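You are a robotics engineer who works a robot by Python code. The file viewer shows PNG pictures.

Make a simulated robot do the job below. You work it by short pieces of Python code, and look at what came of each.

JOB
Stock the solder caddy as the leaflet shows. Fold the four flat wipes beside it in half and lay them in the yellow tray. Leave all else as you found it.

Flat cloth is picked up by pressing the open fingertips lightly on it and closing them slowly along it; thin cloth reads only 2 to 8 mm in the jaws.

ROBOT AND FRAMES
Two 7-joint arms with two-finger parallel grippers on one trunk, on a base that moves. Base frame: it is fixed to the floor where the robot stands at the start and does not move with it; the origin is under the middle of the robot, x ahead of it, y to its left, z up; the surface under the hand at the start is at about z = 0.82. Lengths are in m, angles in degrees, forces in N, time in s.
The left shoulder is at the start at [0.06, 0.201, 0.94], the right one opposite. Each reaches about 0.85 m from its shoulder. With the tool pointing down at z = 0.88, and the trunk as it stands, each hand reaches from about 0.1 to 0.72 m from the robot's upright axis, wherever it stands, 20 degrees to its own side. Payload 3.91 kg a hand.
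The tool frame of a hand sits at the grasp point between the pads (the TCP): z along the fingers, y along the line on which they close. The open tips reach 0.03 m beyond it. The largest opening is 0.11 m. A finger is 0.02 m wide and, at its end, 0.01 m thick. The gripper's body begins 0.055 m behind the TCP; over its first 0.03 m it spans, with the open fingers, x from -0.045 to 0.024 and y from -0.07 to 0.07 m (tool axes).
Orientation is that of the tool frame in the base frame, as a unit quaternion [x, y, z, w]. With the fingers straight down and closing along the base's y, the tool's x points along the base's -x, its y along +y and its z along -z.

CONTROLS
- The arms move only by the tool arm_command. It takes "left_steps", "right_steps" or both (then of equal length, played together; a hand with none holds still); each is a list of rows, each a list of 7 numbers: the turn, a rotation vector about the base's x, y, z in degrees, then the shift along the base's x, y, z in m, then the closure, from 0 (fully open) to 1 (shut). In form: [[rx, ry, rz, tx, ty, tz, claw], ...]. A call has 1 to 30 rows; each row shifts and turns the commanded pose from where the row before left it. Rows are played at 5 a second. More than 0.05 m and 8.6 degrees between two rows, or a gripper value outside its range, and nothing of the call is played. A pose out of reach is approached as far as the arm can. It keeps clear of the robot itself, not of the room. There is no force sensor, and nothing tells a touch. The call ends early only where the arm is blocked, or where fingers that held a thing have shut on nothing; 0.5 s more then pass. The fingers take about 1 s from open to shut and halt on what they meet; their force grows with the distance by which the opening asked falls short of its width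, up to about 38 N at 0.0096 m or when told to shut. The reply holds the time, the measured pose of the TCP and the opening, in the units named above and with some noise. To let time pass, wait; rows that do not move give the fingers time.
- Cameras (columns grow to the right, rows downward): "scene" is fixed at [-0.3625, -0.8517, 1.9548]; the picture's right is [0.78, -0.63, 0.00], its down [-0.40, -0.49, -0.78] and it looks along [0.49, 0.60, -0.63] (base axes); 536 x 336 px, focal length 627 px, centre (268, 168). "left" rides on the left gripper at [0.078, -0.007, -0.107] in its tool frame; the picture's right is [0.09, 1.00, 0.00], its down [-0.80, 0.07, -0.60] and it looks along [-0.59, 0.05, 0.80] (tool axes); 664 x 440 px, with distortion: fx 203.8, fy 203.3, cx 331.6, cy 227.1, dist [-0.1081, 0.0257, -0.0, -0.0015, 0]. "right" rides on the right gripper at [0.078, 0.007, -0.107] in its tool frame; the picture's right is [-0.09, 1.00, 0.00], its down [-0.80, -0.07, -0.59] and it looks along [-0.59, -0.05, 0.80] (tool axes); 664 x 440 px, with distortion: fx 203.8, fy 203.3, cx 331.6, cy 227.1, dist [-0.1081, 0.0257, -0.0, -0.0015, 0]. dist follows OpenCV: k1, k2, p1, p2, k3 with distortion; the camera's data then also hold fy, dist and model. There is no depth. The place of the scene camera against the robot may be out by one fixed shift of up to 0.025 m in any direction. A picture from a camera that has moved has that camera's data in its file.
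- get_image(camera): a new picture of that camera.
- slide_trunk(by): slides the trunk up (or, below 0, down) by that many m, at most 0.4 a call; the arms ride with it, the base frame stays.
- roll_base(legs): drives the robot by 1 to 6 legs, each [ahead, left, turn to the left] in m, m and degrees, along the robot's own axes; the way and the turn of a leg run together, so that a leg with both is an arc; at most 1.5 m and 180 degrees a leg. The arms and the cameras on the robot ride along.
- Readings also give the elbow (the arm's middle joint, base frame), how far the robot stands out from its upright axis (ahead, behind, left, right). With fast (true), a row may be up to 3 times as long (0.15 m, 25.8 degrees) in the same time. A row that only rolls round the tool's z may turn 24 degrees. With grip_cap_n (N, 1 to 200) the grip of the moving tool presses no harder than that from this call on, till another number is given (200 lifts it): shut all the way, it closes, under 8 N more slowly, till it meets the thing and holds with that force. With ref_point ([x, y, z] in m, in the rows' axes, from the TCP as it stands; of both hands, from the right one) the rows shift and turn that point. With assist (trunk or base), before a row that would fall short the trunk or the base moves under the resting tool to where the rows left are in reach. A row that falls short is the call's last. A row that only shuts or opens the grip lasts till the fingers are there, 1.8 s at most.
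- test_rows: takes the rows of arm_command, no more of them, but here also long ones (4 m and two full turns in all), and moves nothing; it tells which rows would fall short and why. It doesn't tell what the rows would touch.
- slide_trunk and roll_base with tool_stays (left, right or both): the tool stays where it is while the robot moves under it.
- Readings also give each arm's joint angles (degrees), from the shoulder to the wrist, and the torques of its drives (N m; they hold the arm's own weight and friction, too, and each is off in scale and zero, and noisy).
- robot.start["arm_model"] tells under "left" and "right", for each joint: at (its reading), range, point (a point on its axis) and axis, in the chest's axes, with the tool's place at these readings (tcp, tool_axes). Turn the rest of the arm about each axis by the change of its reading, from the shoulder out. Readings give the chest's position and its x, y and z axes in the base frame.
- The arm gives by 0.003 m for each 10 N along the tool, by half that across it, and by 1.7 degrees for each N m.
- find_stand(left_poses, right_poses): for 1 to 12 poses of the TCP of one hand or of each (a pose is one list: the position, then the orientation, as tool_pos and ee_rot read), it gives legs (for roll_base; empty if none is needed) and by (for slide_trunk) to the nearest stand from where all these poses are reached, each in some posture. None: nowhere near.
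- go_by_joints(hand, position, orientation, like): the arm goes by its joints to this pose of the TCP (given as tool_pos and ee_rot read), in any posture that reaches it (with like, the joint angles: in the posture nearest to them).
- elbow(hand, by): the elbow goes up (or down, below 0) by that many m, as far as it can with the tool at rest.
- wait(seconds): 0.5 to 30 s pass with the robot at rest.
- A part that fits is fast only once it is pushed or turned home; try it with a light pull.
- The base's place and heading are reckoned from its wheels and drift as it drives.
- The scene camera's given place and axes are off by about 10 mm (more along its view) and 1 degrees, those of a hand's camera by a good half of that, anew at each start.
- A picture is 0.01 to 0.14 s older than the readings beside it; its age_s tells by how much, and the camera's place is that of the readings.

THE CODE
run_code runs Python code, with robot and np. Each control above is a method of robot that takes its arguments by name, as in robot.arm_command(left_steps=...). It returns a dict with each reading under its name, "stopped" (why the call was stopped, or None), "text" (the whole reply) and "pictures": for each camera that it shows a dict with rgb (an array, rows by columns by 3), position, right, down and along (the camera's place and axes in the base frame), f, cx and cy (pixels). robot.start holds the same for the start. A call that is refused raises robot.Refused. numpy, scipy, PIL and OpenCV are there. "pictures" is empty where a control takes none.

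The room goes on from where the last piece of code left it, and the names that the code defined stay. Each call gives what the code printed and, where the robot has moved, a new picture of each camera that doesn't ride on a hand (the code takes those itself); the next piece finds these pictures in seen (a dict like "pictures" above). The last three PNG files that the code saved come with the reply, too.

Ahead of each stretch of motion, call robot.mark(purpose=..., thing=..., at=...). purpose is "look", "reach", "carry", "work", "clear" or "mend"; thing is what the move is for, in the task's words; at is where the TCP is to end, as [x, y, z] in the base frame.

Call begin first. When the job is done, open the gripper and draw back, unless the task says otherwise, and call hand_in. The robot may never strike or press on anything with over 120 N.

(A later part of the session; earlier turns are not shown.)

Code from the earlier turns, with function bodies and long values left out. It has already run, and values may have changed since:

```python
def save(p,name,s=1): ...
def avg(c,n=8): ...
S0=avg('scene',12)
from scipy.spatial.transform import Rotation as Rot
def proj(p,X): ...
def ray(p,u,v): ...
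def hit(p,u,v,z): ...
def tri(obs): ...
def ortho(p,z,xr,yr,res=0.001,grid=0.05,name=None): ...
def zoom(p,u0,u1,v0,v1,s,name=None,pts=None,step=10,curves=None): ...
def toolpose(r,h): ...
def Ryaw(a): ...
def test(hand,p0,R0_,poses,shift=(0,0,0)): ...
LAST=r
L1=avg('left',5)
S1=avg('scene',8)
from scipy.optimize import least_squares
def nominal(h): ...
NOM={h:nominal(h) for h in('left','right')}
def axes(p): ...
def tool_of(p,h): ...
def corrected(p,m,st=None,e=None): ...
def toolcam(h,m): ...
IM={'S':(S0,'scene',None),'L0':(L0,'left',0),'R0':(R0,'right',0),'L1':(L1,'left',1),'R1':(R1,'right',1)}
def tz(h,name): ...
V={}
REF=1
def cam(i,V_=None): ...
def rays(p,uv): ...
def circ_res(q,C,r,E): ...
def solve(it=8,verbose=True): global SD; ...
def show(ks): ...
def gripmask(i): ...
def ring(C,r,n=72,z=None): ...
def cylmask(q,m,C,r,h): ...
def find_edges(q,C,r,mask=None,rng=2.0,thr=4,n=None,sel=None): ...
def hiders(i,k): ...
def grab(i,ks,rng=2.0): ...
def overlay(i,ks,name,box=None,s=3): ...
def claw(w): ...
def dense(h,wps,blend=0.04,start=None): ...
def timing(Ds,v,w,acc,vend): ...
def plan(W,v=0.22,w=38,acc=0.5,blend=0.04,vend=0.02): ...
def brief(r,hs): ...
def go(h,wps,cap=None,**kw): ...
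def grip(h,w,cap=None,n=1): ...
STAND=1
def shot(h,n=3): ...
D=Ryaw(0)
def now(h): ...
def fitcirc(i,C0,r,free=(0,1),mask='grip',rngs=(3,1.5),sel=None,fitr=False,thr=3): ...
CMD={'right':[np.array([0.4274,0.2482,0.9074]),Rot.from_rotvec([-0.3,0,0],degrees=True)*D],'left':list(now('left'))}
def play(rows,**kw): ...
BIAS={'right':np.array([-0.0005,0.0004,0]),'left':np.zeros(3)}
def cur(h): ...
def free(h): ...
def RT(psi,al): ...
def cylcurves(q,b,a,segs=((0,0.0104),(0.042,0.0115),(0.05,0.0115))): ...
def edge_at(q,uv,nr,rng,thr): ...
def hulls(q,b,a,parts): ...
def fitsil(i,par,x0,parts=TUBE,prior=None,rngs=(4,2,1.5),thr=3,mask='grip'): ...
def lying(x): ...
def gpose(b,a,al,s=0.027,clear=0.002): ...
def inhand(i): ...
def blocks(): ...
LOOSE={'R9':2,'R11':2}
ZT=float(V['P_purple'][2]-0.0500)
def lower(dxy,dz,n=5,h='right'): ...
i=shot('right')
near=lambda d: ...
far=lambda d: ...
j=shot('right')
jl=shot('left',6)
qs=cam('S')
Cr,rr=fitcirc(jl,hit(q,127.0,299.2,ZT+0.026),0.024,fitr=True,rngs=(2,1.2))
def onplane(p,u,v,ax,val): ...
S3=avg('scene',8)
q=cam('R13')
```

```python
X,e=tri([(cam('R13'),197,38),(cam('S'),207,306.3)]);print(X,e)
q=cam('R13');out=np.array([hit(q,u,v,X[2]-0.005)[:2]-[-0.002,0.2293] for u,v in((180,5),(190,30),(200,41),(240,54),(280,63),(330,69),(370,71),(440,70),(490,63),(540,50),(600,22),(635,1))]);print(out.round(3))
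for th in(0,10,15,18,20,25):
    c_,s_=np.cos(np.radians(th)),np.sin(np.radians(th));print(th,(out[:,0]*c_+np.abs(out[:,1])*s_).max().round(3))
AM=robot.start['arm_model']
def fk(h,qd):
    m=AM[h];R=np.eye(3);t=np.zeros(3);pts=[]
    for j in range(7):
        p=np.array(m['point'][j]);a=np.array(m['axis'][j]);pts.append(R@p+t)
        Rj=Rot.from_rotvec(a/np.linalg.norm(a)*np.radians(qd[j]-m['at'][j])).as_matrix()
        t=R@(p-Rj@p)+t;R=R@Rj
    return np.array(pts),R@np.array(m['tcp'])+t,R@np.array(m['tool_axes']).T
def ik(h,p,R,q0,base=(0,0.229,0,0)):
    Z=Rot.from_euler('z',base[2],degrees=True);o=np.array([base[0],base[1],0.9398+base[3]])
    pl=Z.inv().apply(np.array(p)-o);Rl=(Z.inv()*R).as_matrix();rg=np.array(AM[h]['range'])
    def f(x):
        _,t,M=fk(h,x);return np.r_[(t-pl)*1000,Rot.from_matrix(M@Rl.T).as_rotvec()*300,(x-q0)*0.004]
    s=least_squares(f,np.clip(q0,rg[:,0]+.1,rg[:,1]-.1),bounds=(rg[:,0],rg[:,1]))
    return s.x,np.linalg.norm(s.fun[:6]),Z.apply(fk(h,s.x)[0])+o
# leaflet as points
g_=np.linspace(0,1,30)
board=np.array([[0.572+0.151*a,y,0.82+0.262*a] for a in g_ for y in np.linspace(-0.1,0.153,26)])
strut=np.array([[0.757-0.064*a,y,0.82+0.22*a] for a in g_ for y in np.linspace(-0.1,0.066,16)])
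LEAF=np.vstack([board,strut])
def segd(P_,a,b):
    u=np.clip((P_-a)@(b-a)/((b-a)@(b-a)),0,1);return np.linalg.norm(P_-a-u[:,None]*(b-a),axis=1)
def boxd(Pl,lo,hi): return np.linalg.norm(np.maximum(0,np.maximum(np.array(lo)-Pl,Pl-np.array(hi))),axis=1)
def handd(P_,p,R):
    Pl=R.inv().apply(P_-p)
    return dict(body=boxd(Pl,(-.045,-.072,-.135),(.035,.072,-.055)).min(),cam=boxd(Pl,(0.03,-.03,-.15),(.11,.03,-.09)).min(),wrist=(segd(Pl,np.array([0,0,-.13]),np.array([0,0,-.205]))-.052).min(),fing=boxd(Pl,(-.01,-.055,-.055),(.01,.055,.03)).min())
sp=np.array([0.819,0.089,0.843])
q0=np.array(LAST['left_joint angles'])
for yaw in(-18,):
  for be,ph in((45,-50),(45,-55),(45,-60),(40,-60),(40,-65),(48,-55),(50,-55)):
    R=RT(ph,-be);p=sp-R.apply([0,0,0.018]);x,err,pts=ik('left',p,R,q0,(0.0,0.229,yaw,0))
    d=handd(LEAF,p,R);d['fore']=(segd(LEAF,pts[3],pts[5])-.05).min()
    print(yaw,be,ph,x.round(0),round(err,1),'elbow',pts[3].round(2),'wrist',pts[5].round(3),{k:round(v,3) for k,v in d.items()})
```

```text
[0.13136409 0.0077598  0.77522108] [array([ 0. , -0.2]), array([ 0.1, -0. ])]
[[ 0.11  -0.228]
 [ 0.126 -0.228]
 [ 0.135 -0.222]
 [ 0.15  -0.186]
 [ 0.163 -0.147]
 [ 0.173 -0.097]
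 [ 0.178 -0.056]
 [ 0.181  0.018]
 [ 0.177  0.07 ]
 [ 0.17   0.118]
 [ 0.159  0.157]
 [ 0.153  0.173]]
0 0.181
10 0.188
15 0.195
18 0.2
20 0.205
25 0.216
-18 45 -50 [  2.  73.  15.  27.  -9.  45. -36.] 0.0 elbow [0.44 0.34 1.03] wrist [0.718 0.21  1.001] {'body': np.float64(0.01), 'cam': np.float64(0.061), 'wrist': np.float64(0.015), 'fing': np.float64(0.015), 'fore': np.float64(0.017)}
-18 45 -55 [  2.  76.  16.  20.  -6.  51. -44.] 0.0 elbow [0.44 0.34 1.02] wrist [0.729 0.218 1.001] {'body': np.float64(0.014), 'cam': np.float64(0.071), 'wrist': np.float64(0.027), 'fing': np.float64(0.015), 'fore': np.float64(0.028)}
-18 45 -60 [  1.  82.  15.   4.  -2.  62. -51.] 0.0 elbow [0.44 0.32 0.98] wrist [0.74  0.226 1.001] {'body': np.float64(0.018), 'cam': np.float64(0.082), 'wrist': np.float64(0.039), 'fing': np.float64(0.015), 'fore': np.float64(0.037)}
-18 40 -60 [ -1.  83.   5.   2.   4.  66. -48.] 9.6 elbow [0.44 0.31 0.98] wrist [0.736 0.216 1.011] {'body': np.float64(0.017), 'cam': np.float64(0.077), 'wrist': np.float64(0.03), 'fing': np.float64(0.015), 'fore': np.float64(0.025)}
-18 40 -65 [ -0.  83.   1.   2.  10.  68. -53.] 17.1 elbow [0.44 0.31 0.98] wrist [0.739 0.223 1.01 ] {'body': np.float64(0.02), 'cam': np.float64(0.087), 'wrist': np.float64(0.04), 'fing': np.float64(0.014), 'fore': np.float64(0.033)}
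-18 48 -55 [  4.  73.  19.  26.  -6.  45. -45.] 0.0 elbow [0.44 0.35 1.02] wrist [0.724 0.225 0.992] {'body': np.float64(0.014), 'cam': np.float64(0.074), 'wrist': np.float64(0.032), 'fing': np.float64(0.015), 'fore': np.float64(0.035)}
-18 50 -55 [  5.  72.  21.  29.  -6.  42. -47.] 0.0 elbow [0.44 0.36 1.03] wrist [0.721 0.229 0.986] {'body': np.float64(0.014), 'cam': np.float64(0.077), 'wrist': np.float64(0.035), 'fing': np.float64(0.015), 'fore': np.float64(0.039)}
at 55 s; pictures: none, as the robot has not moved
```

```python
qs=cam('S')
for nm,o in dict(NRrim=[(qs,262.6,166.7),(cam('R0'),486,194.5),(cam('L1'),129.5,220)],FLrim=[(qs,274.5,90.7),(cam('R0'),565,299)]).items(): print(nm,tri(o))
print('tray foot NR',hit(qs,263,175.3,ZT),'rim',[hit(qs,u,v,0.858).round(3) for u,v in((262.6,166.7),(274.5,90.7),(203,123),(300,150.3),(320,140.3),(310,112),(329,123.5),(250,102),(240,150.5))])
tr=[[x,y,z] for z in(0.84,0.86) for x in np.linspace(0.505,0.82,33) for y in(0.258,0.575)]+[[x,y,z] for z in(0.84,0.86) for y in np.linspace(0.258,0.575,33) for x in(0.505,0.82)]
TRAY=np.array(tr)
CAD=np.vstack([ring(np.array(c),r_,12,z) for c,r_,zs in(((0.365,0.413),0.0145,(0.86,0.88,0.904)),((0.421,0.355),0.0075,(0.86,0.88,0.906)),((0.427,0.298),0.0115,(0.86,0.882)),((0.427,0.248),0.0115,(0.882,)),((0.428,0.198),0.0115,(0.882,)),((0.361,0.278),0.025,(0.866,))) for z in zs])
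def check(h,p0,R0_,wps,q0,base,obst,blend=0.04,n=25,pr=True):
    s,X,SL,C=dense(h,wps,blend,(p0,R0_));x=np.array(q0);worst={}
    for k in np.linspace(0,len(s)-1,n).astype(int):
        R=SL(s[k]);x,err,pts=ik(h,X[k],R,x,base)
        for nm,O in obst.items():
            d=handd(O,X[k],R);d['fore']=(segd(O,pts[3],pts[5])-.05).min();d['upper']=(segd(O,pts[1],pts[3])-.06).min()
            for kk,v in d.items():
                if v<worst.get((nm,kk),(9,))[0]:worst[nm,kk]=(round(float(v),3),round(float(s[k]),2))
        if err>1: print('  ik err',round(s[k],2),round(err,1))
    print({k:v for k,v in worst.items() if v[0]<0.04},x.round(0));return x
base=(-0.002,0.189,-15,0)
Rg=RT(-57,-50);g=sp-Rg.apply([0,0,0.018]);tz_=Rg.apply([0,0,1])
p0=np.array([0.457,0.489,1.032]);R0_=RT(-15,0)
for pre in(g-0.09*tz_,g+[-0.025,0.09,0.05],g+[-0.02,0.11,0.06]):
    wps=[([0.72,0.33,0.98],RT(-50,-42)),(pre,Rg),(g,Rg)]
    x=check('left',p0,R0_,wps,q0,base,dict(leaf=LEAF,tray=TRAY,cad=CAD))
Ri=RT(-110,-50);gi=np.array([0.421,0.355,0.855])-Ri.apply([0,0,0.018])
wps=[(g+[-0.025,0.09,0.05],Rg),([0.70,0.30,0.96],RT(-66,-50)),(gi+[0,0,0.1],Ri),(gi,Ri)]
x=check('left',g,Rg,wps,x,base,dict(leaf=LEAF,tray=TRAY,cad=CAD))
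```

```text
NRrim (array([0.51578898, 0.26495386, 0.85582904]), [array([0.6, 0.2]), array([1.6, 1.1]), array([-0. , -1.2])])
FLrim (array([0.80592853, 0.56176247, 0.86465215]), [array([-0.2, -0. ]), array([-0.3,  0.1])])
tray foot NR [0.51860861 0.27023724 0.82052722] rim [array([0.513, 0.265, 0.858]), array([0.813, 0.57 , 0.858]), array([0.513, 0.564, 0.858]), array([0.649, 0.255, 0.858]), array([0.729, 0.254, 0.858]), array([0.814, 0.391, 0.858]), array([0.814, 0.303, 0.858]), array([0.705, 0.567, 0.858]), array([0.512, 0.37 , 0.858])]
{('leaf', 'body'): (0.009, 2.38), ('leaf', 'fing'): (0.015, 3.0), ('tray', 'cam'): (0.0, 2.5)} [  4.  74.  15.  24.   5.  48. -55.]
{('leaf', 'body'): (0.016, 3.0), ('leaf', 'fing'): (0.015, 3.0), ('tray', 'body'): (0.034, 2.5), ('tray', 'cam'): (0.0, 2.5), ('tray', 'fing'): (0.039, 1.75)} [  4.  74.  14.  24.   5.  48. -55.]
{('leaf', 'body'): (0.016, 3.0), ('leaf', 'fing'): (0.015, 3.0), ('tray', 'body'): (0.035, 2.5), ('tray', 'cam'): (0.0, 2.5)} [  4.  74.  14.  24.   5.  48. -55.]
{('leaf', 'body'): (0.016, 0.0), ('leaf', 'fing'): (0.015, 0.0), ('tray', 'body'): (0.015, 4.0), ('tray', 'cam'): (0.0, 0.0), ('tray', 'fing'): (0.023, 4.0), ('cad', 'body'): (0.003, 4.0), ('cad', 'fing'): (0.0, 3.33)} [  57.   25.   31.  103.   13.   74. -126.]
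at 55 s; pictures: none, as the robot has not moved
```

```python
def boxpts(lo,hi,n=8):
    lo=np.array(lo);hi=np.array(hi);o=[]
    for a in range(3):
        for b in(0,1):
            for c in(0,1):
                p=np.zeros((n,3));k=[j for j in range(3) if j!=a];p[:,a]=np.linspace(lo[a],hi[a],n);p[:,k[0]]=(lo,hi)[b][k[0]];p[:,k[1]]=(lo,hi)[c][k[1]];o.append(p)
    return np.vstack(o)
q=cam(jl);t,Rt=now('right')
gridp=np.array([[x,0.007,z] for x in np.arange(-0.06,0.141,0.02) for z in np.arange(-0.22,0.021,0.02)])
zoom(q,0,260,0,330,4,'a.png',pts=proj(q,t+Rt.apply(gridp)),curves=[proj(q,t+Rt.apply(np.array([[0.078,0.007,-0.107]])+boxpts([-.002]*3,[.002]*3,3)))],step=0)
qs=cam('S');qs['rgb']=S1['rgb'];t,Rt=tool_of(L1,'left')
zoom(qs,95,175,20,105,12,'b.png',pts=proj(qs,t+(gridp-[0,0.014,0])@Rt.T),curves=[proj(qs,t+(np.array([[0.078,-0.007,-0.107]])+boxpts([-.002]*3,[.002]*3,3))@Rt.T)],step=0);
```

```text
Traceback (most recent call last):
  File "code41", line 11, in <module>
    zoom(q,0,260,0,330,4,'a.png',pts=proj(q,t+Rt.apply(gridp)),curves=[proj(q,t+Rt.apply(np.array([[0.078,0.007,-0.107]])+boxpts([-.002]*3,[.002]*3,3)))],step=0)
    ~~~~^^^^^^^^^^^^^^^^^^^^^^^^^^^^^^^^^^^^^^^^^^^^^^^^^^^^^^^^^^^^^^^^^^^^^^^^^^^^^^^^^^^^^^^^^^^^^^^^^^^^^^^^^^^^^^^^^^^^^^^^^^^^^^^^^^^^^^^^^^^^^^^^^^^^^^^^^
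  File "code4", line 17, in zoom
    if np.all(np.isfinite(q)): cv2.circle(im,f(*q),2,(0,255,255),-1)
                               ~~~~~~~~~~^^^^^^^^^^^^^^^^^^^^^^^^^^^
cv2.error: OpenCV(4.12.0) :-1: error: (-5:Bad argument) in function 'circle'
> Overload resolution failed:
>  - Can't parse 'center'. Sequence item with index 0 has a wrong type
>  - Can't parse 'center'. Sequence item with index 0 has a wrong type
at 55 s; pictures: none, as the robot has not moved
```

```python
_zoom=zoom
def zoom(p,u0,u1,v0,v1,s,name=None,pts=None,step=10,curves=None):
    cl=lambda a:np.clip(np.nan_to_num(np.asarray(a,float),nan=-999),-2000,2000)
    return _zoom(p,u0,u1,v0,v1,s,name,None if pts is None else cl(pts),step,None if curves is None else [cl(c) for c in curves])
q=cam(jl);t,Rt=now('right')
zoom(q,0,260,0,330,4,'a.png',pts=proj(q,t+Rt.apply(gridp)),curves=[proj(q,t+Rt.apply(np.array([[0.078,0.007,-0.107]])+boxpts([-.002]*3,[.002]*3,3)))],step=0)
qs=cam('S');qs['rgb']=S1['rgb'];t,Rt=tool_of(L1,'left')
zoom(qs,95,175,20,105,12,'b.png',pts=proj(qs,t+(gridp-[0,0.014,0])@Rt.T),curves=[proj(qs,t+(np.array([[0.078,-0.007,-0.107]])+boxpts([-.002]*3,[.002]*3,3))@Rt.T)],step=0);
```

```text
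at 55 s; pictures: a.png, b.png
```

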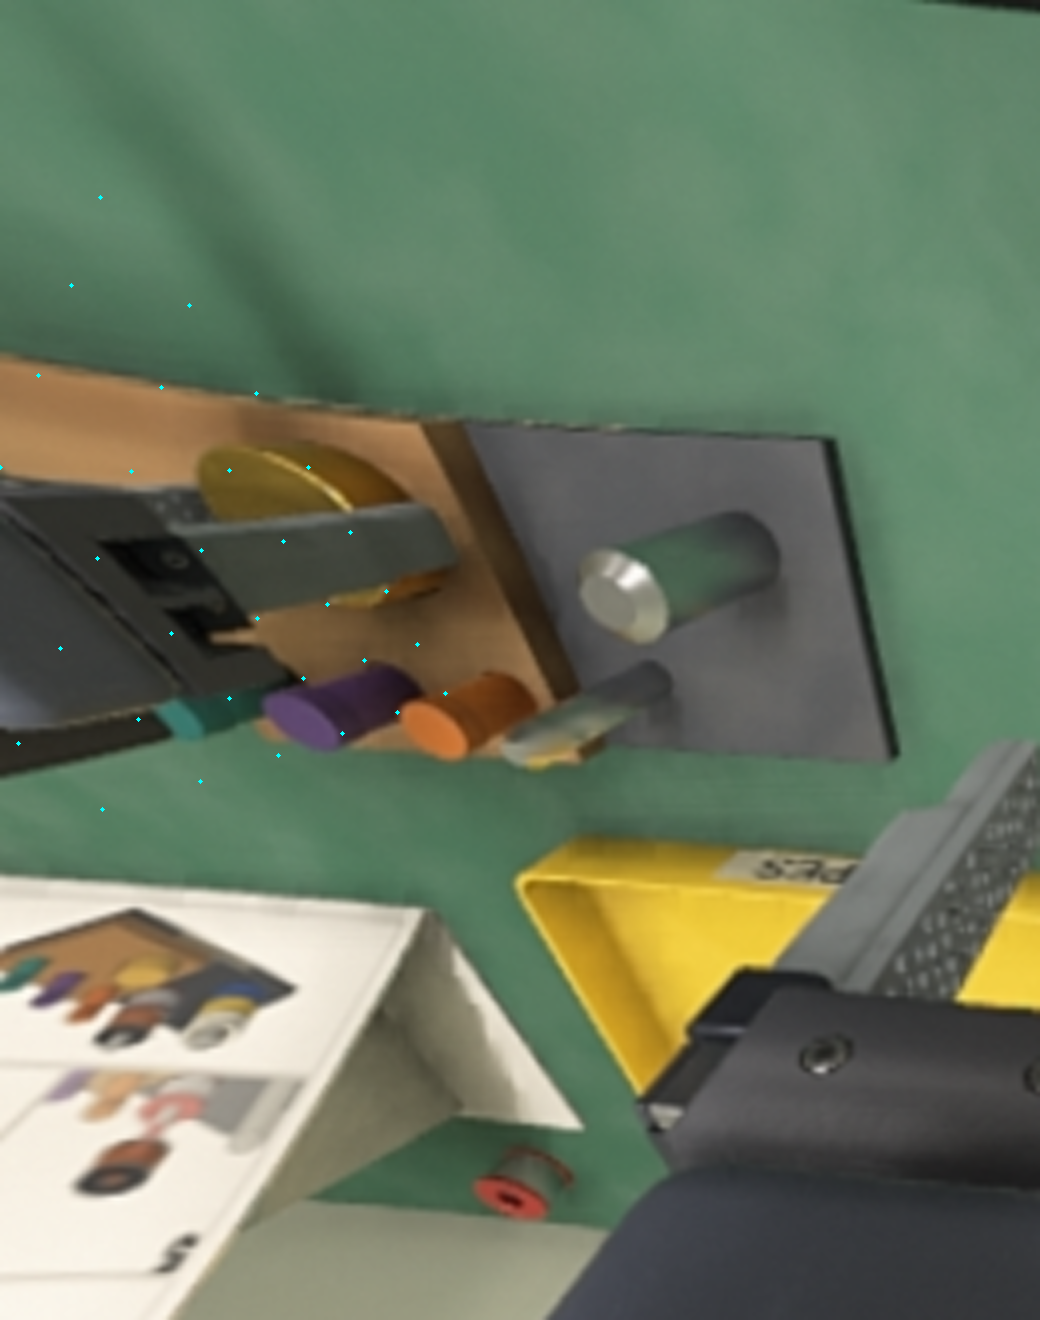

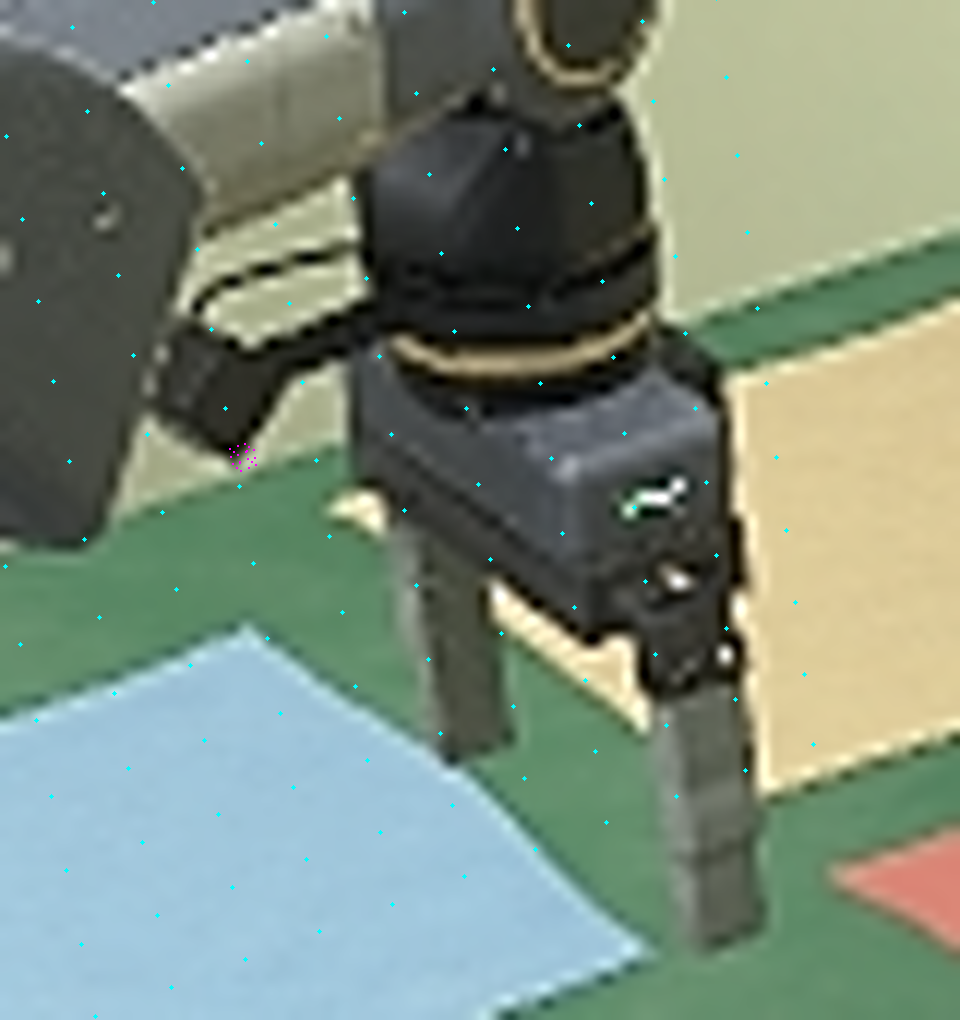

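```python
def handd(P_,p,R,h='left',w=0.075):
    Pl=R.inv().apply(P_-p);Pc=(Pl-NOM[h][0])@NOM[h][1];Pa=Pl.copy();Pa[:,1]=np.abs(Pa[:,1])
    return dict(body=min(boxd(Pl,(-.045,-.068,-.085),(.024,.068,-.055)).min(),boxd(Pl,(-.045,-.068,-.125),(.033,.068,-.085)).min()),cam=boxd(Pc,(-.021,-.015,-.032),(.021,.015,0.002)).min(),wrist=(segd(Pl,np.array([0,0,-.14]),np.array([0,0,-.205]))-.05).min(),fing=min(boxd(Pa,(-.01,w/2,0.005),(.01,w/2+.01,.03)).min(),boxd(Pa,(-.01,w/2,-.055),(.01,w/2+.017,.007)).min()))
base=(-0.008,0.17,-20,0)
Rg=RT(-57,-46);g=sp-Rg.apply([0,0,0.018])
Z=Rot.from_euler('z',-20,degrees=True);p0=Z.apply([0.366,0.409,1.032])+[base[0],base[1],0]
wps=[([0.72,0.31,0.98],RT(-52,-40)),(g+[-0.025,0.09,0.05],Rg),(g,Rg)]
x=check('left',p0,RT(-20,0),wps,q0,base,dict(leaf=LEAF,tray=TRAY,cad=CAD))
Ri=RT(-115,-46);gi=np.array([0.421,0.355,0.855])-Ri.apply([0,0,0.018])
wps=[(g+[-0.025,0.09,0.05],Rg),([0.70,0.30,0.96],RT(-66,-46)),(gi+[0,0,0.1],Ri),(gi,Ri)]
x=check('left',g,Rg,wps,x,base,dict(leaf=LEAF,tray=TRAY,cad=CAD))
robot.mark(purpose="clear",thing="flux tin",at=[0.361,0.278,0.96])
grip('right',0.062)
c=cur('right')[0];go('right',[([c[0],c[1],0.96],D,0.07)])
robot.mark(purpose="reach",thing="red solder spool (behind the leaflet)",at=list(g))
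def sync():
    for h in('left','right'):
        t,R=now(h);b=np.array([0.0014,0,-0.0012 if h=='right' else 0]);CMD[h]=[t-b,R];BIAS[h]=b
# one leg: chord of the arc is taken in the mid-way heading
def roll(x,y,hd,**kw):
    global LAST,STAND
    x0_,y0_,h0=LAST['robot x, y, heading'];dh=hd-h0;a=np.radians(h0+dh/2);k=1/np.sinc(np.radians(dh)/2/np.pi)
    d=np.array([[np.cos(a),np.sin(a)],[-np.sin(a),np.cos(a)]])@[x-x0_,y-y0_]*k
    print('leg',d,dh);r=robot.roll_base(legs=[[float(d[0]),float(d[1]),float(dh)]],**kw);LAST=r;STAND+=1;V['st%d'%STAND]=np.zeros(3);sync();print(r['text']);return r
```

```text
{('leaf', 'body'): (0.019, 3.0), ('leaf', 'wrist'): (0.036, 3.0), ('leaf', 'fing'): (0.016, 3.0), ('leaf', 'fore'): (0.033, 3.0), ('tray', 'cam'): (0.009, 2.88)} [ 10.  68.  10.  29.   7.  49. -55.]
{('leaf', 'body'): (0.019, 0.0), ('leaf', 'wrist'): (0.036, 0.0), ('leaf', 'fing'): (0.016, 0.0), ('leaf', 'fore'): (0.033, 0.0), ('tray', 'body'): (0.029, 4.0), ('tray', 'cam'): (0.01, 0.17), ('tray', 'fing'): (0.024, 4.0), ('cad', 'body'): (0.01, 4.0), ('cad', 'fing'): (0.006, 3.67)} [  58.   21.   23.  101.   11.   78. -133.]
right [0.3601, 0.2783, 0.8805] rot [-0.3 -0.1  0.1] open 0.0624 t 55.5 stopped None
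   settled [0.3615 0.2783 0.8793] minus cmd [ 1.4 -0.  -1.8] [-0.34 -0.06  0.02]
right [0.36, 0.2788, 0.9607] rot [ 0.  -0.3  0.1] open 0.0696 t 56.8 stopped None
   settled [0.3613 0.2788 0.9595] minus cmd [ 1.2  0.5 -1.9] [-0.09 -0.22  0.04]
at 57 s; pictures: scene
```

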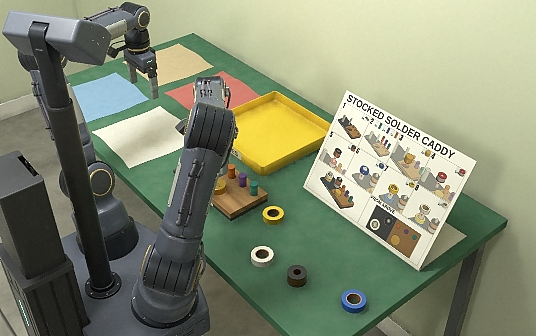

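```python
r=roll(-0.010,0.17,-20)
il=shot('left');ir=shot('right')
overlay(il,['thick','thin'],'a.png',box=(0,664,0,400),s=2);overlay(ir,['yellow','white','black','blue','thick','thin'],'b.png',s=2)
```

```text
leg [ 0.00258248 -0.06007018] -19.9
time: 58.3
left_tool_pos: [0.4749, 0.4305, 1.0317]
left_ee_rot: [0.174, 0.985, -0.001, -0.001]
left_opening: 0.1099
left_joint angles: [13.8, 1.0, -3.1, 86.7, -19.1, 86.6, -16.8]
left_joint torques: [-1.72, -7.52, 1.7, -7.32, 0.08, -0.01, -0.02]
left_elbow: [0.163, 0.448, 1.257]
right_tool_pos: [0.3473, 0.0927, 0.9605]
right_ee_rot: [0.175, 0.985, -0.001, 0.002]
right_opening: 0.0696
right_joint angles: [-39.9, 29.9, 8.7, 92.6, -18.6, 73.8, 55.7]
right_joint torques: [-3.21, -12.75, 0.65, -5.66, -0.07, 0.19, 0.08]
right_elbow: [0.1, -0.082, 1.252]
trunk travel left (down, up): [-0.384, 0.206]
robot x, y, heading: [-0.0053, 0.1758, -19.9]
stands out: [0.41, 0.29, 0.48, 0.3]
chest position: [-0.0069, 0.1719, 0.9398]
chest axes: [[0.9391, -0.3437, -0.0013], [0.3437, 0.9391, -0.0013], [0.0016, 0.0008, 1.0]]
at 58 s; pictures: scene, a.png, b.png
```

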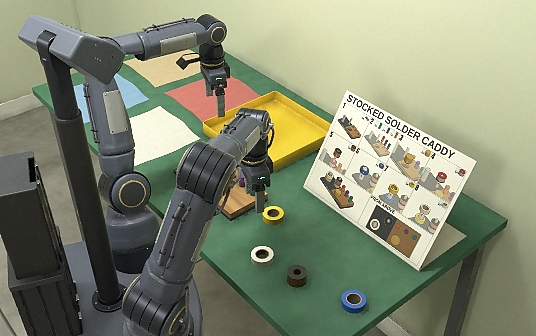

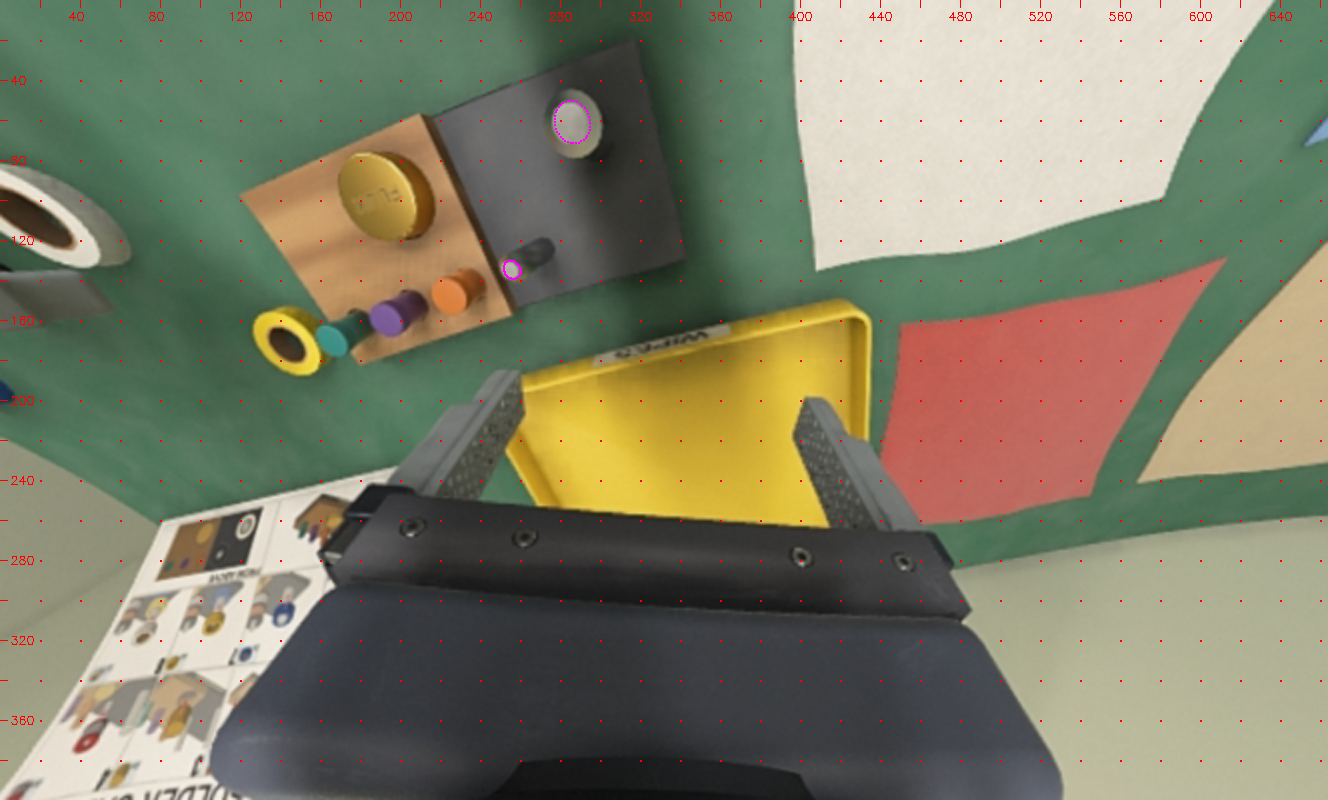

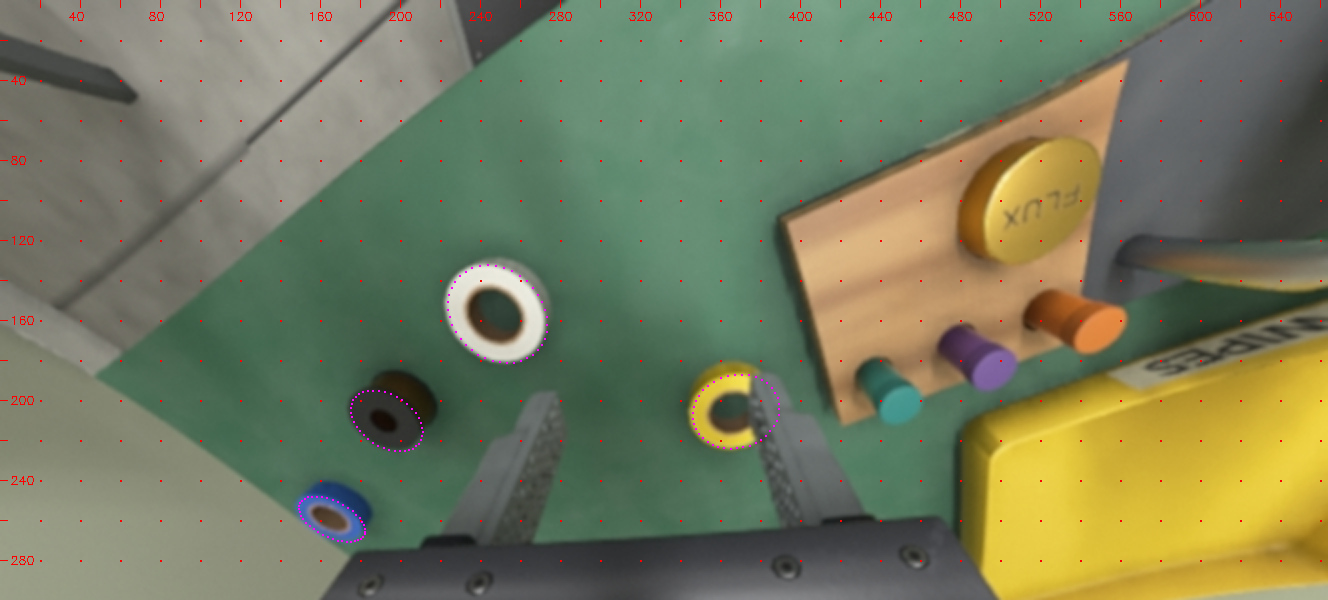

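```python
for k,k0,z,r_ in(('o2','h1',0.8825,.0115),('p2','h2',0.8825,.0115),('t2','h3',0.8825,.0115),('f2','big',0.866,.0247)):
    V['P_'+k]=np.r_[V['P_'+k0][:2],z];V['r_'+k]=np.array([r_])
for rng in(3,1.5):
    grab(il,['thick','thin','o2','p2','t2','f2','white'],rng);grab(ir,['white','black','blue','o2','p2','t2','f2'],rng);grab(jl,['thick','o2','p2'],rng);solve(3,rng<2)
show(['st2','o2','p2','t2','f2','thin','thick','zw'])
def toW(p,R=None):
    st=V.get('st%d'%STAND,np.zeros(3)) if STAND!=REF else np.zeros(3);Z=Rot.from_rotvec([0,0,st[2]]);return Z.apply(p)+[st[0],st[1],0]
def toO(p):
    st=V.get('st%d'%STAND,np.zeros(3)) if STAND!=REF else np.zeros(3);Z=Rot.from_rotvec([0,0,st[2]]);return Z.inv().apply(np.array(p,float)-[st[0],st[1],0])
print(toO(sp)-sp)
pre=toO(g+[-0.025,0.09,0.05])
wps=[([0.72,0.31,0.98],RT(-52,-40),0.08),(pre,Rg,0.072)]
print(test('left',*cur('left'),[(w[0],w[1]) for w in wps]+[(toO(g),Rg)]))
```

```text
big residuals [('teal#R2', 0.6), ('flux#R6', 0.6), ('flux#R9', 0.7), ('black#R10', 0.8), ('flux#R10', 0.9), ('thick#R15', 0.8)]
left [ 2.3  2.8 -6.4] [ 0.39 -0.46 -0.65] sd [0.1 0.6 0.7] [0.08 0.05 0.05]
right [ 3.9 -1.   1.8] [-0.58 -0.25  0.23] sd [0.2 0.6 0.7] [0.06 0.04 0.04]
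scene [ -2.2   8.5 -10.8] [ 1.28 -0.19  0.84] sd [5.8 5.7 5. ] [0.19 0.19 0.18]
st2 [ 0.001  -0.      0.0029] [0.4 0.5 0.9] []
o2 [0.4267 0.2999 0.8832] [0.6 0.3 0.7] [0.0117]
p2 [0.4278 0.2483 0.8831] [0.6 0.3 0.7] [0.0116]
t2 [0.4282 0.1986 0.8831] [0.6 0.3 0.7] [0.0116]
f2 [0.3608 0.2773 0.867 ] [0.6 0.3 0.8] [0.0245]
thin [0.4208 0.3554 0.9058] [0.6 0.2 0.7] [0.0049]
thick [0.3655 0.4132 0.9039] [0.6 0.2 0.7] [0.0087]
zw [0.8473] [0.7] []
[-0.00077928 -0.00239856  0.        ]
every row is in reach
at 58 s; pictures: scene
```

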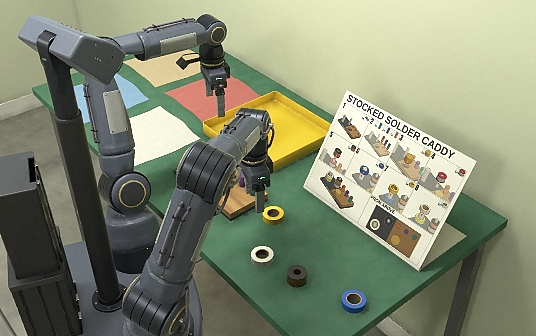

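```python
r=go('left',wps,blend=0.06,v=0.2)
print(r['left_elbow'],r['left_joint angles'],r['chest position'])
i=shot('left');q=cam(i)
V['P_red']=np.array([0.819,0.089,0.849]);V['r_red']=np.array([0.024])
zoom(q,0,664,0,330,2,'a.png',curves=[proj(q,ring(V['P_red'],0.024,40)),proj(q,LEAF[(LEAF[:,1]>0.15)|((LEAF[:,1]>0.0655)&(LEAF[:,1]<0.0665))])],step=20)
zoom(q,230,400,100,260,7,'b.png');
```

```text
left [0.7842, 0.1872, 0.9071] rot [-22.8 -42.3 -53.7] open 0.0729 t 62.0 stopped None
   settled [0.7855 0.1871 0.9074] minus cmd [ 0.4 -0.5  1.9] [-0.12 -0.08  0.18]
[0.405, 0.389, 1.111] [17.1, 51.6, 11.3, 47.7, 10.8, 48.7, -60.9] [-0.0062, 0.1711, 0.9398]
at 62 s; pictures: scene, a.png, b.png
```

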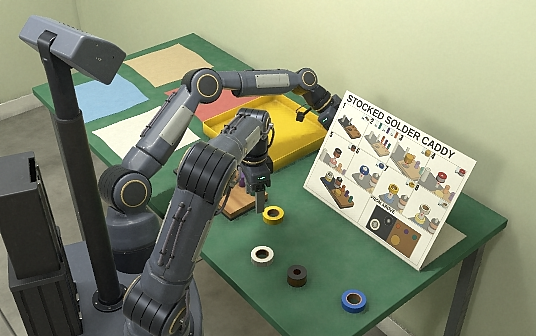

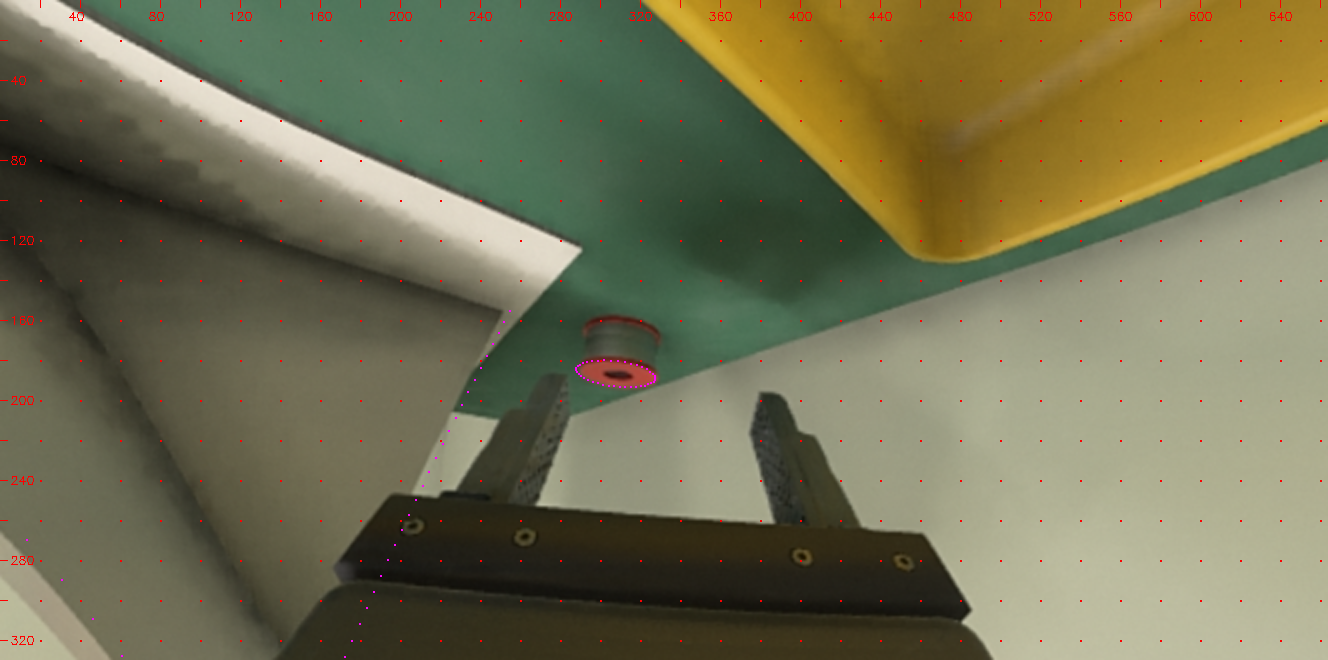

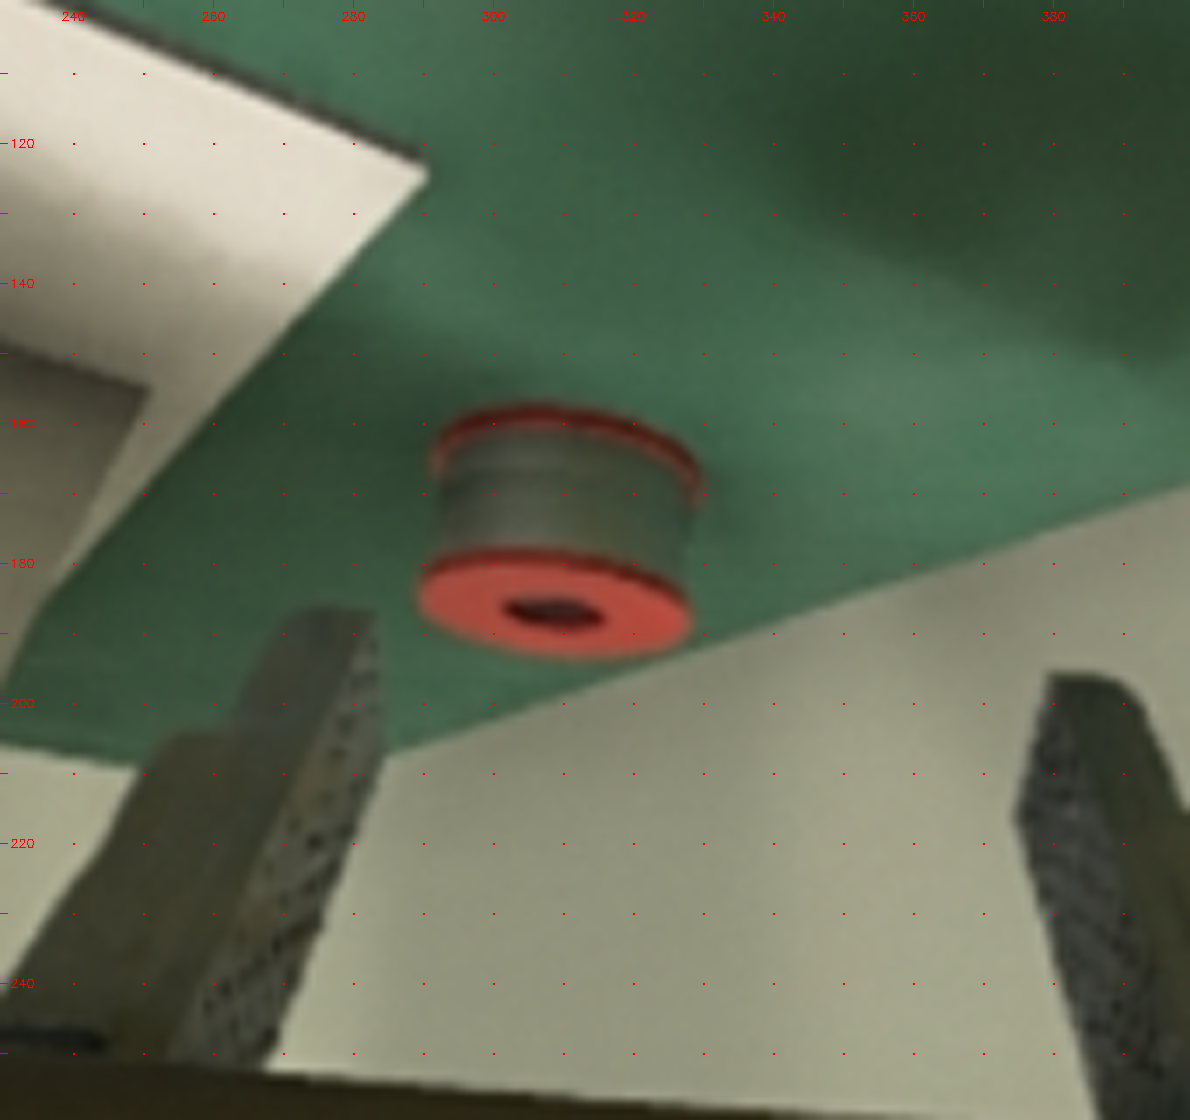

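```python
LOOSE[i]=2
V['P_redb']=np.array([0.819,0.089,ZT]);V['r_redb']=np.array([0.024]);V['P_redh']=V['P_red'].copy();V['r_redh']=np.array([0.009])
Ct,rt=fitcirc(i,V['P_red'],0.024,fitr=True,rngs=(1.5,1.2));print()
Cb,rb=fitcirc(i,V['P_redb'],0.024,sel=lambda d:(-0.45*d[0]+0.89*d[1])>0.002,rngs=(2,1.2))
for z in(0.8475,0.8485,0.8495):
    fitcirc(i,np.r_[Ct[:2],z],0.024,fitr=True,rngs=(1.5,1.2));fitcirc(i,np.r_[Ct[:2],z],0.009,fitr=True,rngs=(1.5,1.2));fitcirc(jl,np.r_[Ct[:2],z],0.024,fitr=True,rngs=(1.5,1.2))
q=cam(i)
print('foot corner',hit(q,290.7,124.5,ZT+.002),'strut foot',hit(q,250.7,155.5,ZT+.002))
print('strut edge',[onplane(q,u,v,1,0.066).round(3) for u,v in((226,205),(206,245),(137,329))])
print('tray rim',[hit(q,u,v,0.858).round(3) for u,v in((326,0),(400,73),(450,122),(473,131),(560,104),(660,62))])
print('board edge',[onplane(q,u,v,1,0.153).round(3) for u,v in((0,266),(56,329))])
```

```text
fit [0.8213 0.0887 0.849 ] 0.0237 n 72 rms 0.14

  fit [0.8221 0.0871 0.8205] 0.024 n 34 rms 0.12
  fit [0.8235 0.0847 0.8475] 0.0242 n 72 rms 0.14
  fit [0.8234 0.0848 0.8475] 0.0088 n 72 rms 0.18
  fit [0.8216 0.0875 0.8475] 0.0241 n 69 rms 0.25
  fit [0.822  0.0873 0.8485] 0.0239 n 72 rms 0.14
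  fit [0.8219 0.0875 0.8485] 0.0087 n 72 rms 0.18
  fit [0.8199 0.0893 0.8485] 0.024 n 70 rms 0.28
  fit [0.8206 0.09   0.8495] 0.0236 n 72 rms 0.14
  fit [0.8205 0.0901 0.8495] 0.0086 n 72 rms 0.18
  fit [0.8182 0.0911 0.8495] 0.024 n 70 rms 0.31
foot corner [0.76374453 0.15211846 0.82252722] strut foot [0.75289058 0.06708718 0.82252722]
strut edge [array([0.736, 0.066, 0.885]), array([0.722, 0.066, 0.929]), array([0.676, 0.066, 1.008])]
tray rim [array([0.726, 0.263, 0.858]), array([0.762, 0.262, 0.858]), array([0.804, 0.263, 0.858]), array([0.819, 0.268, 0.858]), array([0.824, 0.301, 0.858]), array([0.823, 0.318, 0.858])]
board edge [array([0.642, 0.153, 0.945]), array([0.66 , 0.153, 0.974])]
at 62 s; pictures: none, as the robot has not moved
```

```python
V['P_red']=np.array([0.8220,0.0874,0.8485]);free('left')
sp=np.r_[V['P_red'][:2],0.8425];g=toO(sp-Rg.apply([0.001,0,0.018]))
c=cur('left')[0]
r=go('left',[(g+[-0.015,0.027,0.022],Rg),(g,Rg)],v=0.1,blend=0.03)
print(r['left_joint angles'],r['left_joint torques'])
i=shot('left');q=cam(i);LOOSE[i]=2
Ct,rt=fitcirc(i,V['P_red'],0.0239,free=(0,1,2),rngs=(2.5,1.2))
Cb,rb=fitcirc(i,np.r_[V['P_red'][:2],ZT],0.0239,free=(0,1,2),sel=lambda d:(-0.55*d[0]+0.83*d[1])>0.002,rngs=(2.5,1.2))
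zoom(q,240,420,140,280,7,'b.png',curves=[proj(q,ring(V['P_red'],0.0239,40)),proj(q,ring(V['P_red'],0.0239,40,ZT))]);
```

```text
left [0.8127, 0.0937, 0.8549] rot [-22.8 -42.1 -53.8] open 0.0729 t 63.9 stopped None
   settled [0.8141 0.0937 0.8552] minus cmd [-0.  -2.1  1.3] [-0.07 -0.04  0.11]
[8.6, 67.4, 8.6, 30.5, 8.3, 48.2, -54.9] [-6.66, -21.34, 1.69, -6.78, 0.54, -0.51, -0.05]
  fit [0.8225 0.0868 0.8479] 0.0239 n 71 rms 0.21
  fit [0.8221 0.0878 0.8205] 0.0239 n 31 rms 0.13
at 64 s; pictures: scene, b.png
```

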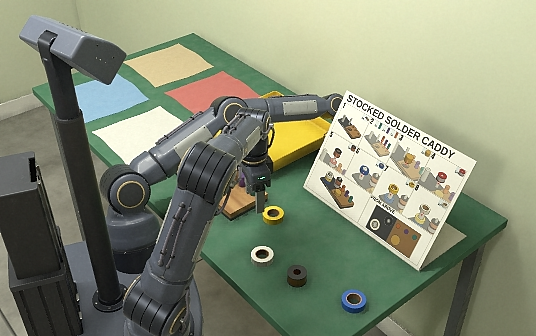

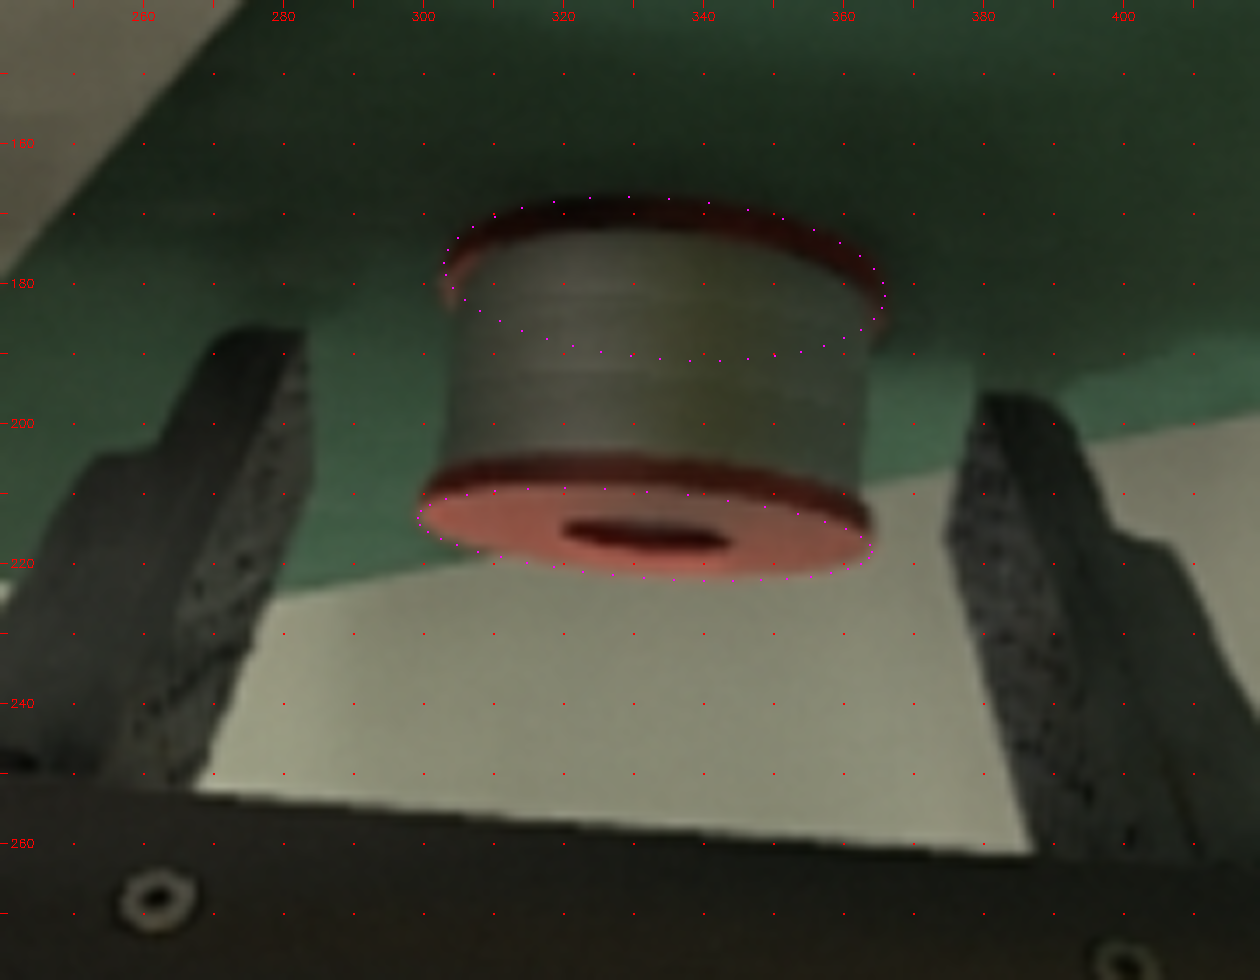

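```python
free('left');grip('left',0,cap=30)
i0=shot('left');LOOSE[i0]=2
def spoolfit(i,C,ax,h=0.0277,r=0.0239):
    q=cam(i);u=np.cross(ax,q['along']);u/=np.linalg.norm(u);w=np.cross(u,ax)
    def par(y):
        a=ax+w*y[3]+u*y[4];a/=np.linalg.norm(a);return C+y[:3]-a*h,a
    parts=[((0,r),(0.003,r)),((h-0.003,r),(h,r)),((0.003,r-0.0018),(h-0.003,r-0.0018))]
    x,E=fitsil(i,par,np.zeros(5),parts,prior=np.array([.003,.003,.003,.1,.02]),rngs=(3,1.5,1.2),thr=2)
    b,a=par(x);return b,a,E
b,a,E=spoolfit(i0,np.array([0.8222,0.0875,0.8482]),np.array([0,0,1.]));print(b,a)
t,Rt=now('left');tW=toW(t);RW=Rot.from_rotvec([0,0,V['st2'][2]])*Rt
Bt=RW.inv().apply(np.r_[b[:2],ZT]-tW);print('foot in tool',Bt)
T=V['P_thin'];tg=toO(np.r_[T[:2],T[2]+0.007]-Ri.apply(Bt));print(tg)
c=cur('left')[0];BIAS['left']=np.array([0.0008,0,0.001]);c=cur('left')[0]
wps=[(c+[-0.012,0.025,0.03],Rg),(c+[-0.028,0.11,0.075],Rg),([0.69,0.31,0.965],RT(-70,-46)),(tg+[0.0,0,0.025],Ri),(tg,Ri)]
check('left',c,Rg,wps,LAST['left_joint angles'],(-0.007,0.172,-20,0),dict(leaf=LEAF,tray=TRAY,cad=CAD))
print(test('left',*cur('left'),wps+[(tg-[0,0,0.08],Ri)]))
q=cam(i0);zoom(q,240,420,140,280,7,'b.png',curves=cylcurves(q,b,a,((0,.0239),(0.0277,.0239))),pts=E);
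```

```text
left [0.8132, 0.0945, 0.8548] rot [-22.9 -42.  -53.6] open 0.0462 t 65.2 stopped None
   settled [0.8145 0.0944 0.8552] minus cmd [ 0.3 -1.4  1.4] [-0.13  0.17  0.12]
  sil n 87 rms 0.2
[0.8212781  0.08701437 0.82081149] [0.00307676 0.00400849 0.99998723]
foot in tool [ 0.01697292 -0.00017329  0.03232359]
[0.42584808 0.36449159 0.94743668]
{('leaf', 'body'): (0.019, 0.0), ('leaf', 'wrist'): (0.035, 0.0), ('leaf', 'fing'): (0.017, 0.0), ('leaf', 'fore'): (0.03, 0.0), ('tray', 'cam'): (0.014, 0.21), ('cad', 'fing'): (0.033, 5.0)} [  54.   12.   22.   97.   15.   89. -128.]
every row is in reach
at 65 s; pictures: scene, b.png
```

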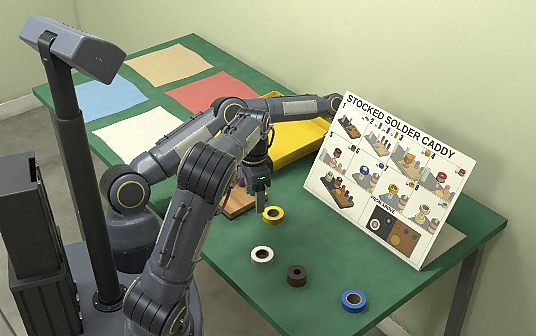

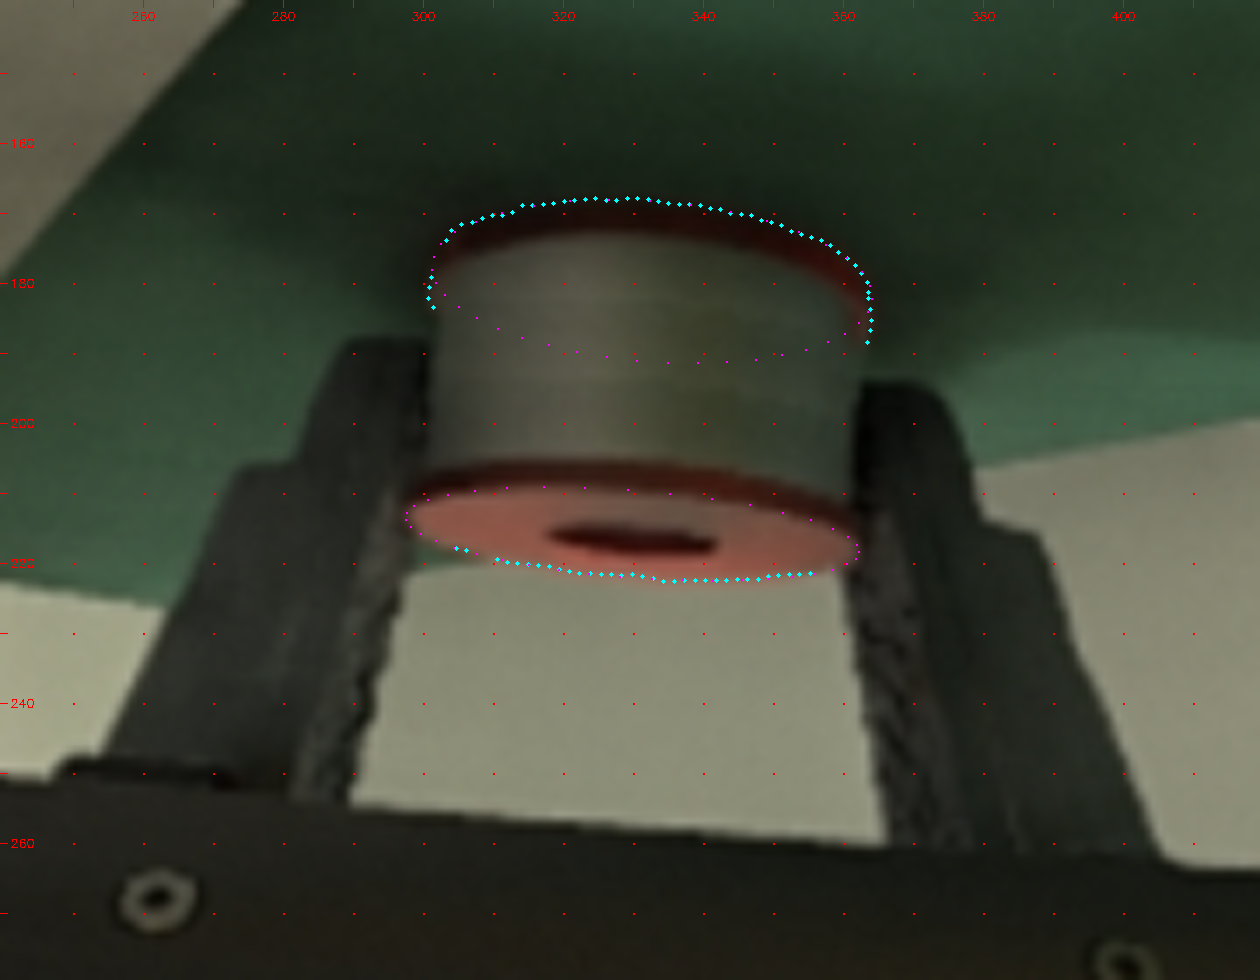

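```python
robot.mark(purpose="carry",thing="red solder spool",at=list(tg-[0,0,0.078]))
r=go('left',wps,v=[0.1,0.13,0.18,0.18,0.1],blend=[0.02,0.04,0.06,0.015],acc=0.35,w=32)
i=shot('left');LOOSE[i]=2;q=cam(i);ir=shot('right')
t,Rt=now('left');tW=toW(t);RW=Rot.from_rotvec([0,0,V['st2'][2]])*Rt;foot=tW+RW.apply(Bt)
zoom(q,230,430,100,280,6,'b.png',curves=cylcurves(q,foot,np.array([0,0,1.]),((0,.0239),(0.0277,.0239)))+[proj(q,ring(V['P_'+k],V['r_'+k][0],30)) for k in('thin','o2','p2','t2','f2','thick')])
overlay(i,['thin','o2','p2','t2','f2','thick','yellow','white'],'a.png',s=2)
```

```text
left [0.4237, 0.3635, 0.9481] rot [ -45.9  -29.  -107.6] open 0.0462 t 69.8 stopped None
   settled [0.4246 0.3632 0.9484] minus cmd [-0.4 -1.3  2. ] [0.02 0.24 0.22]
at 70 s; pictures: scene, b.png, a.png
```

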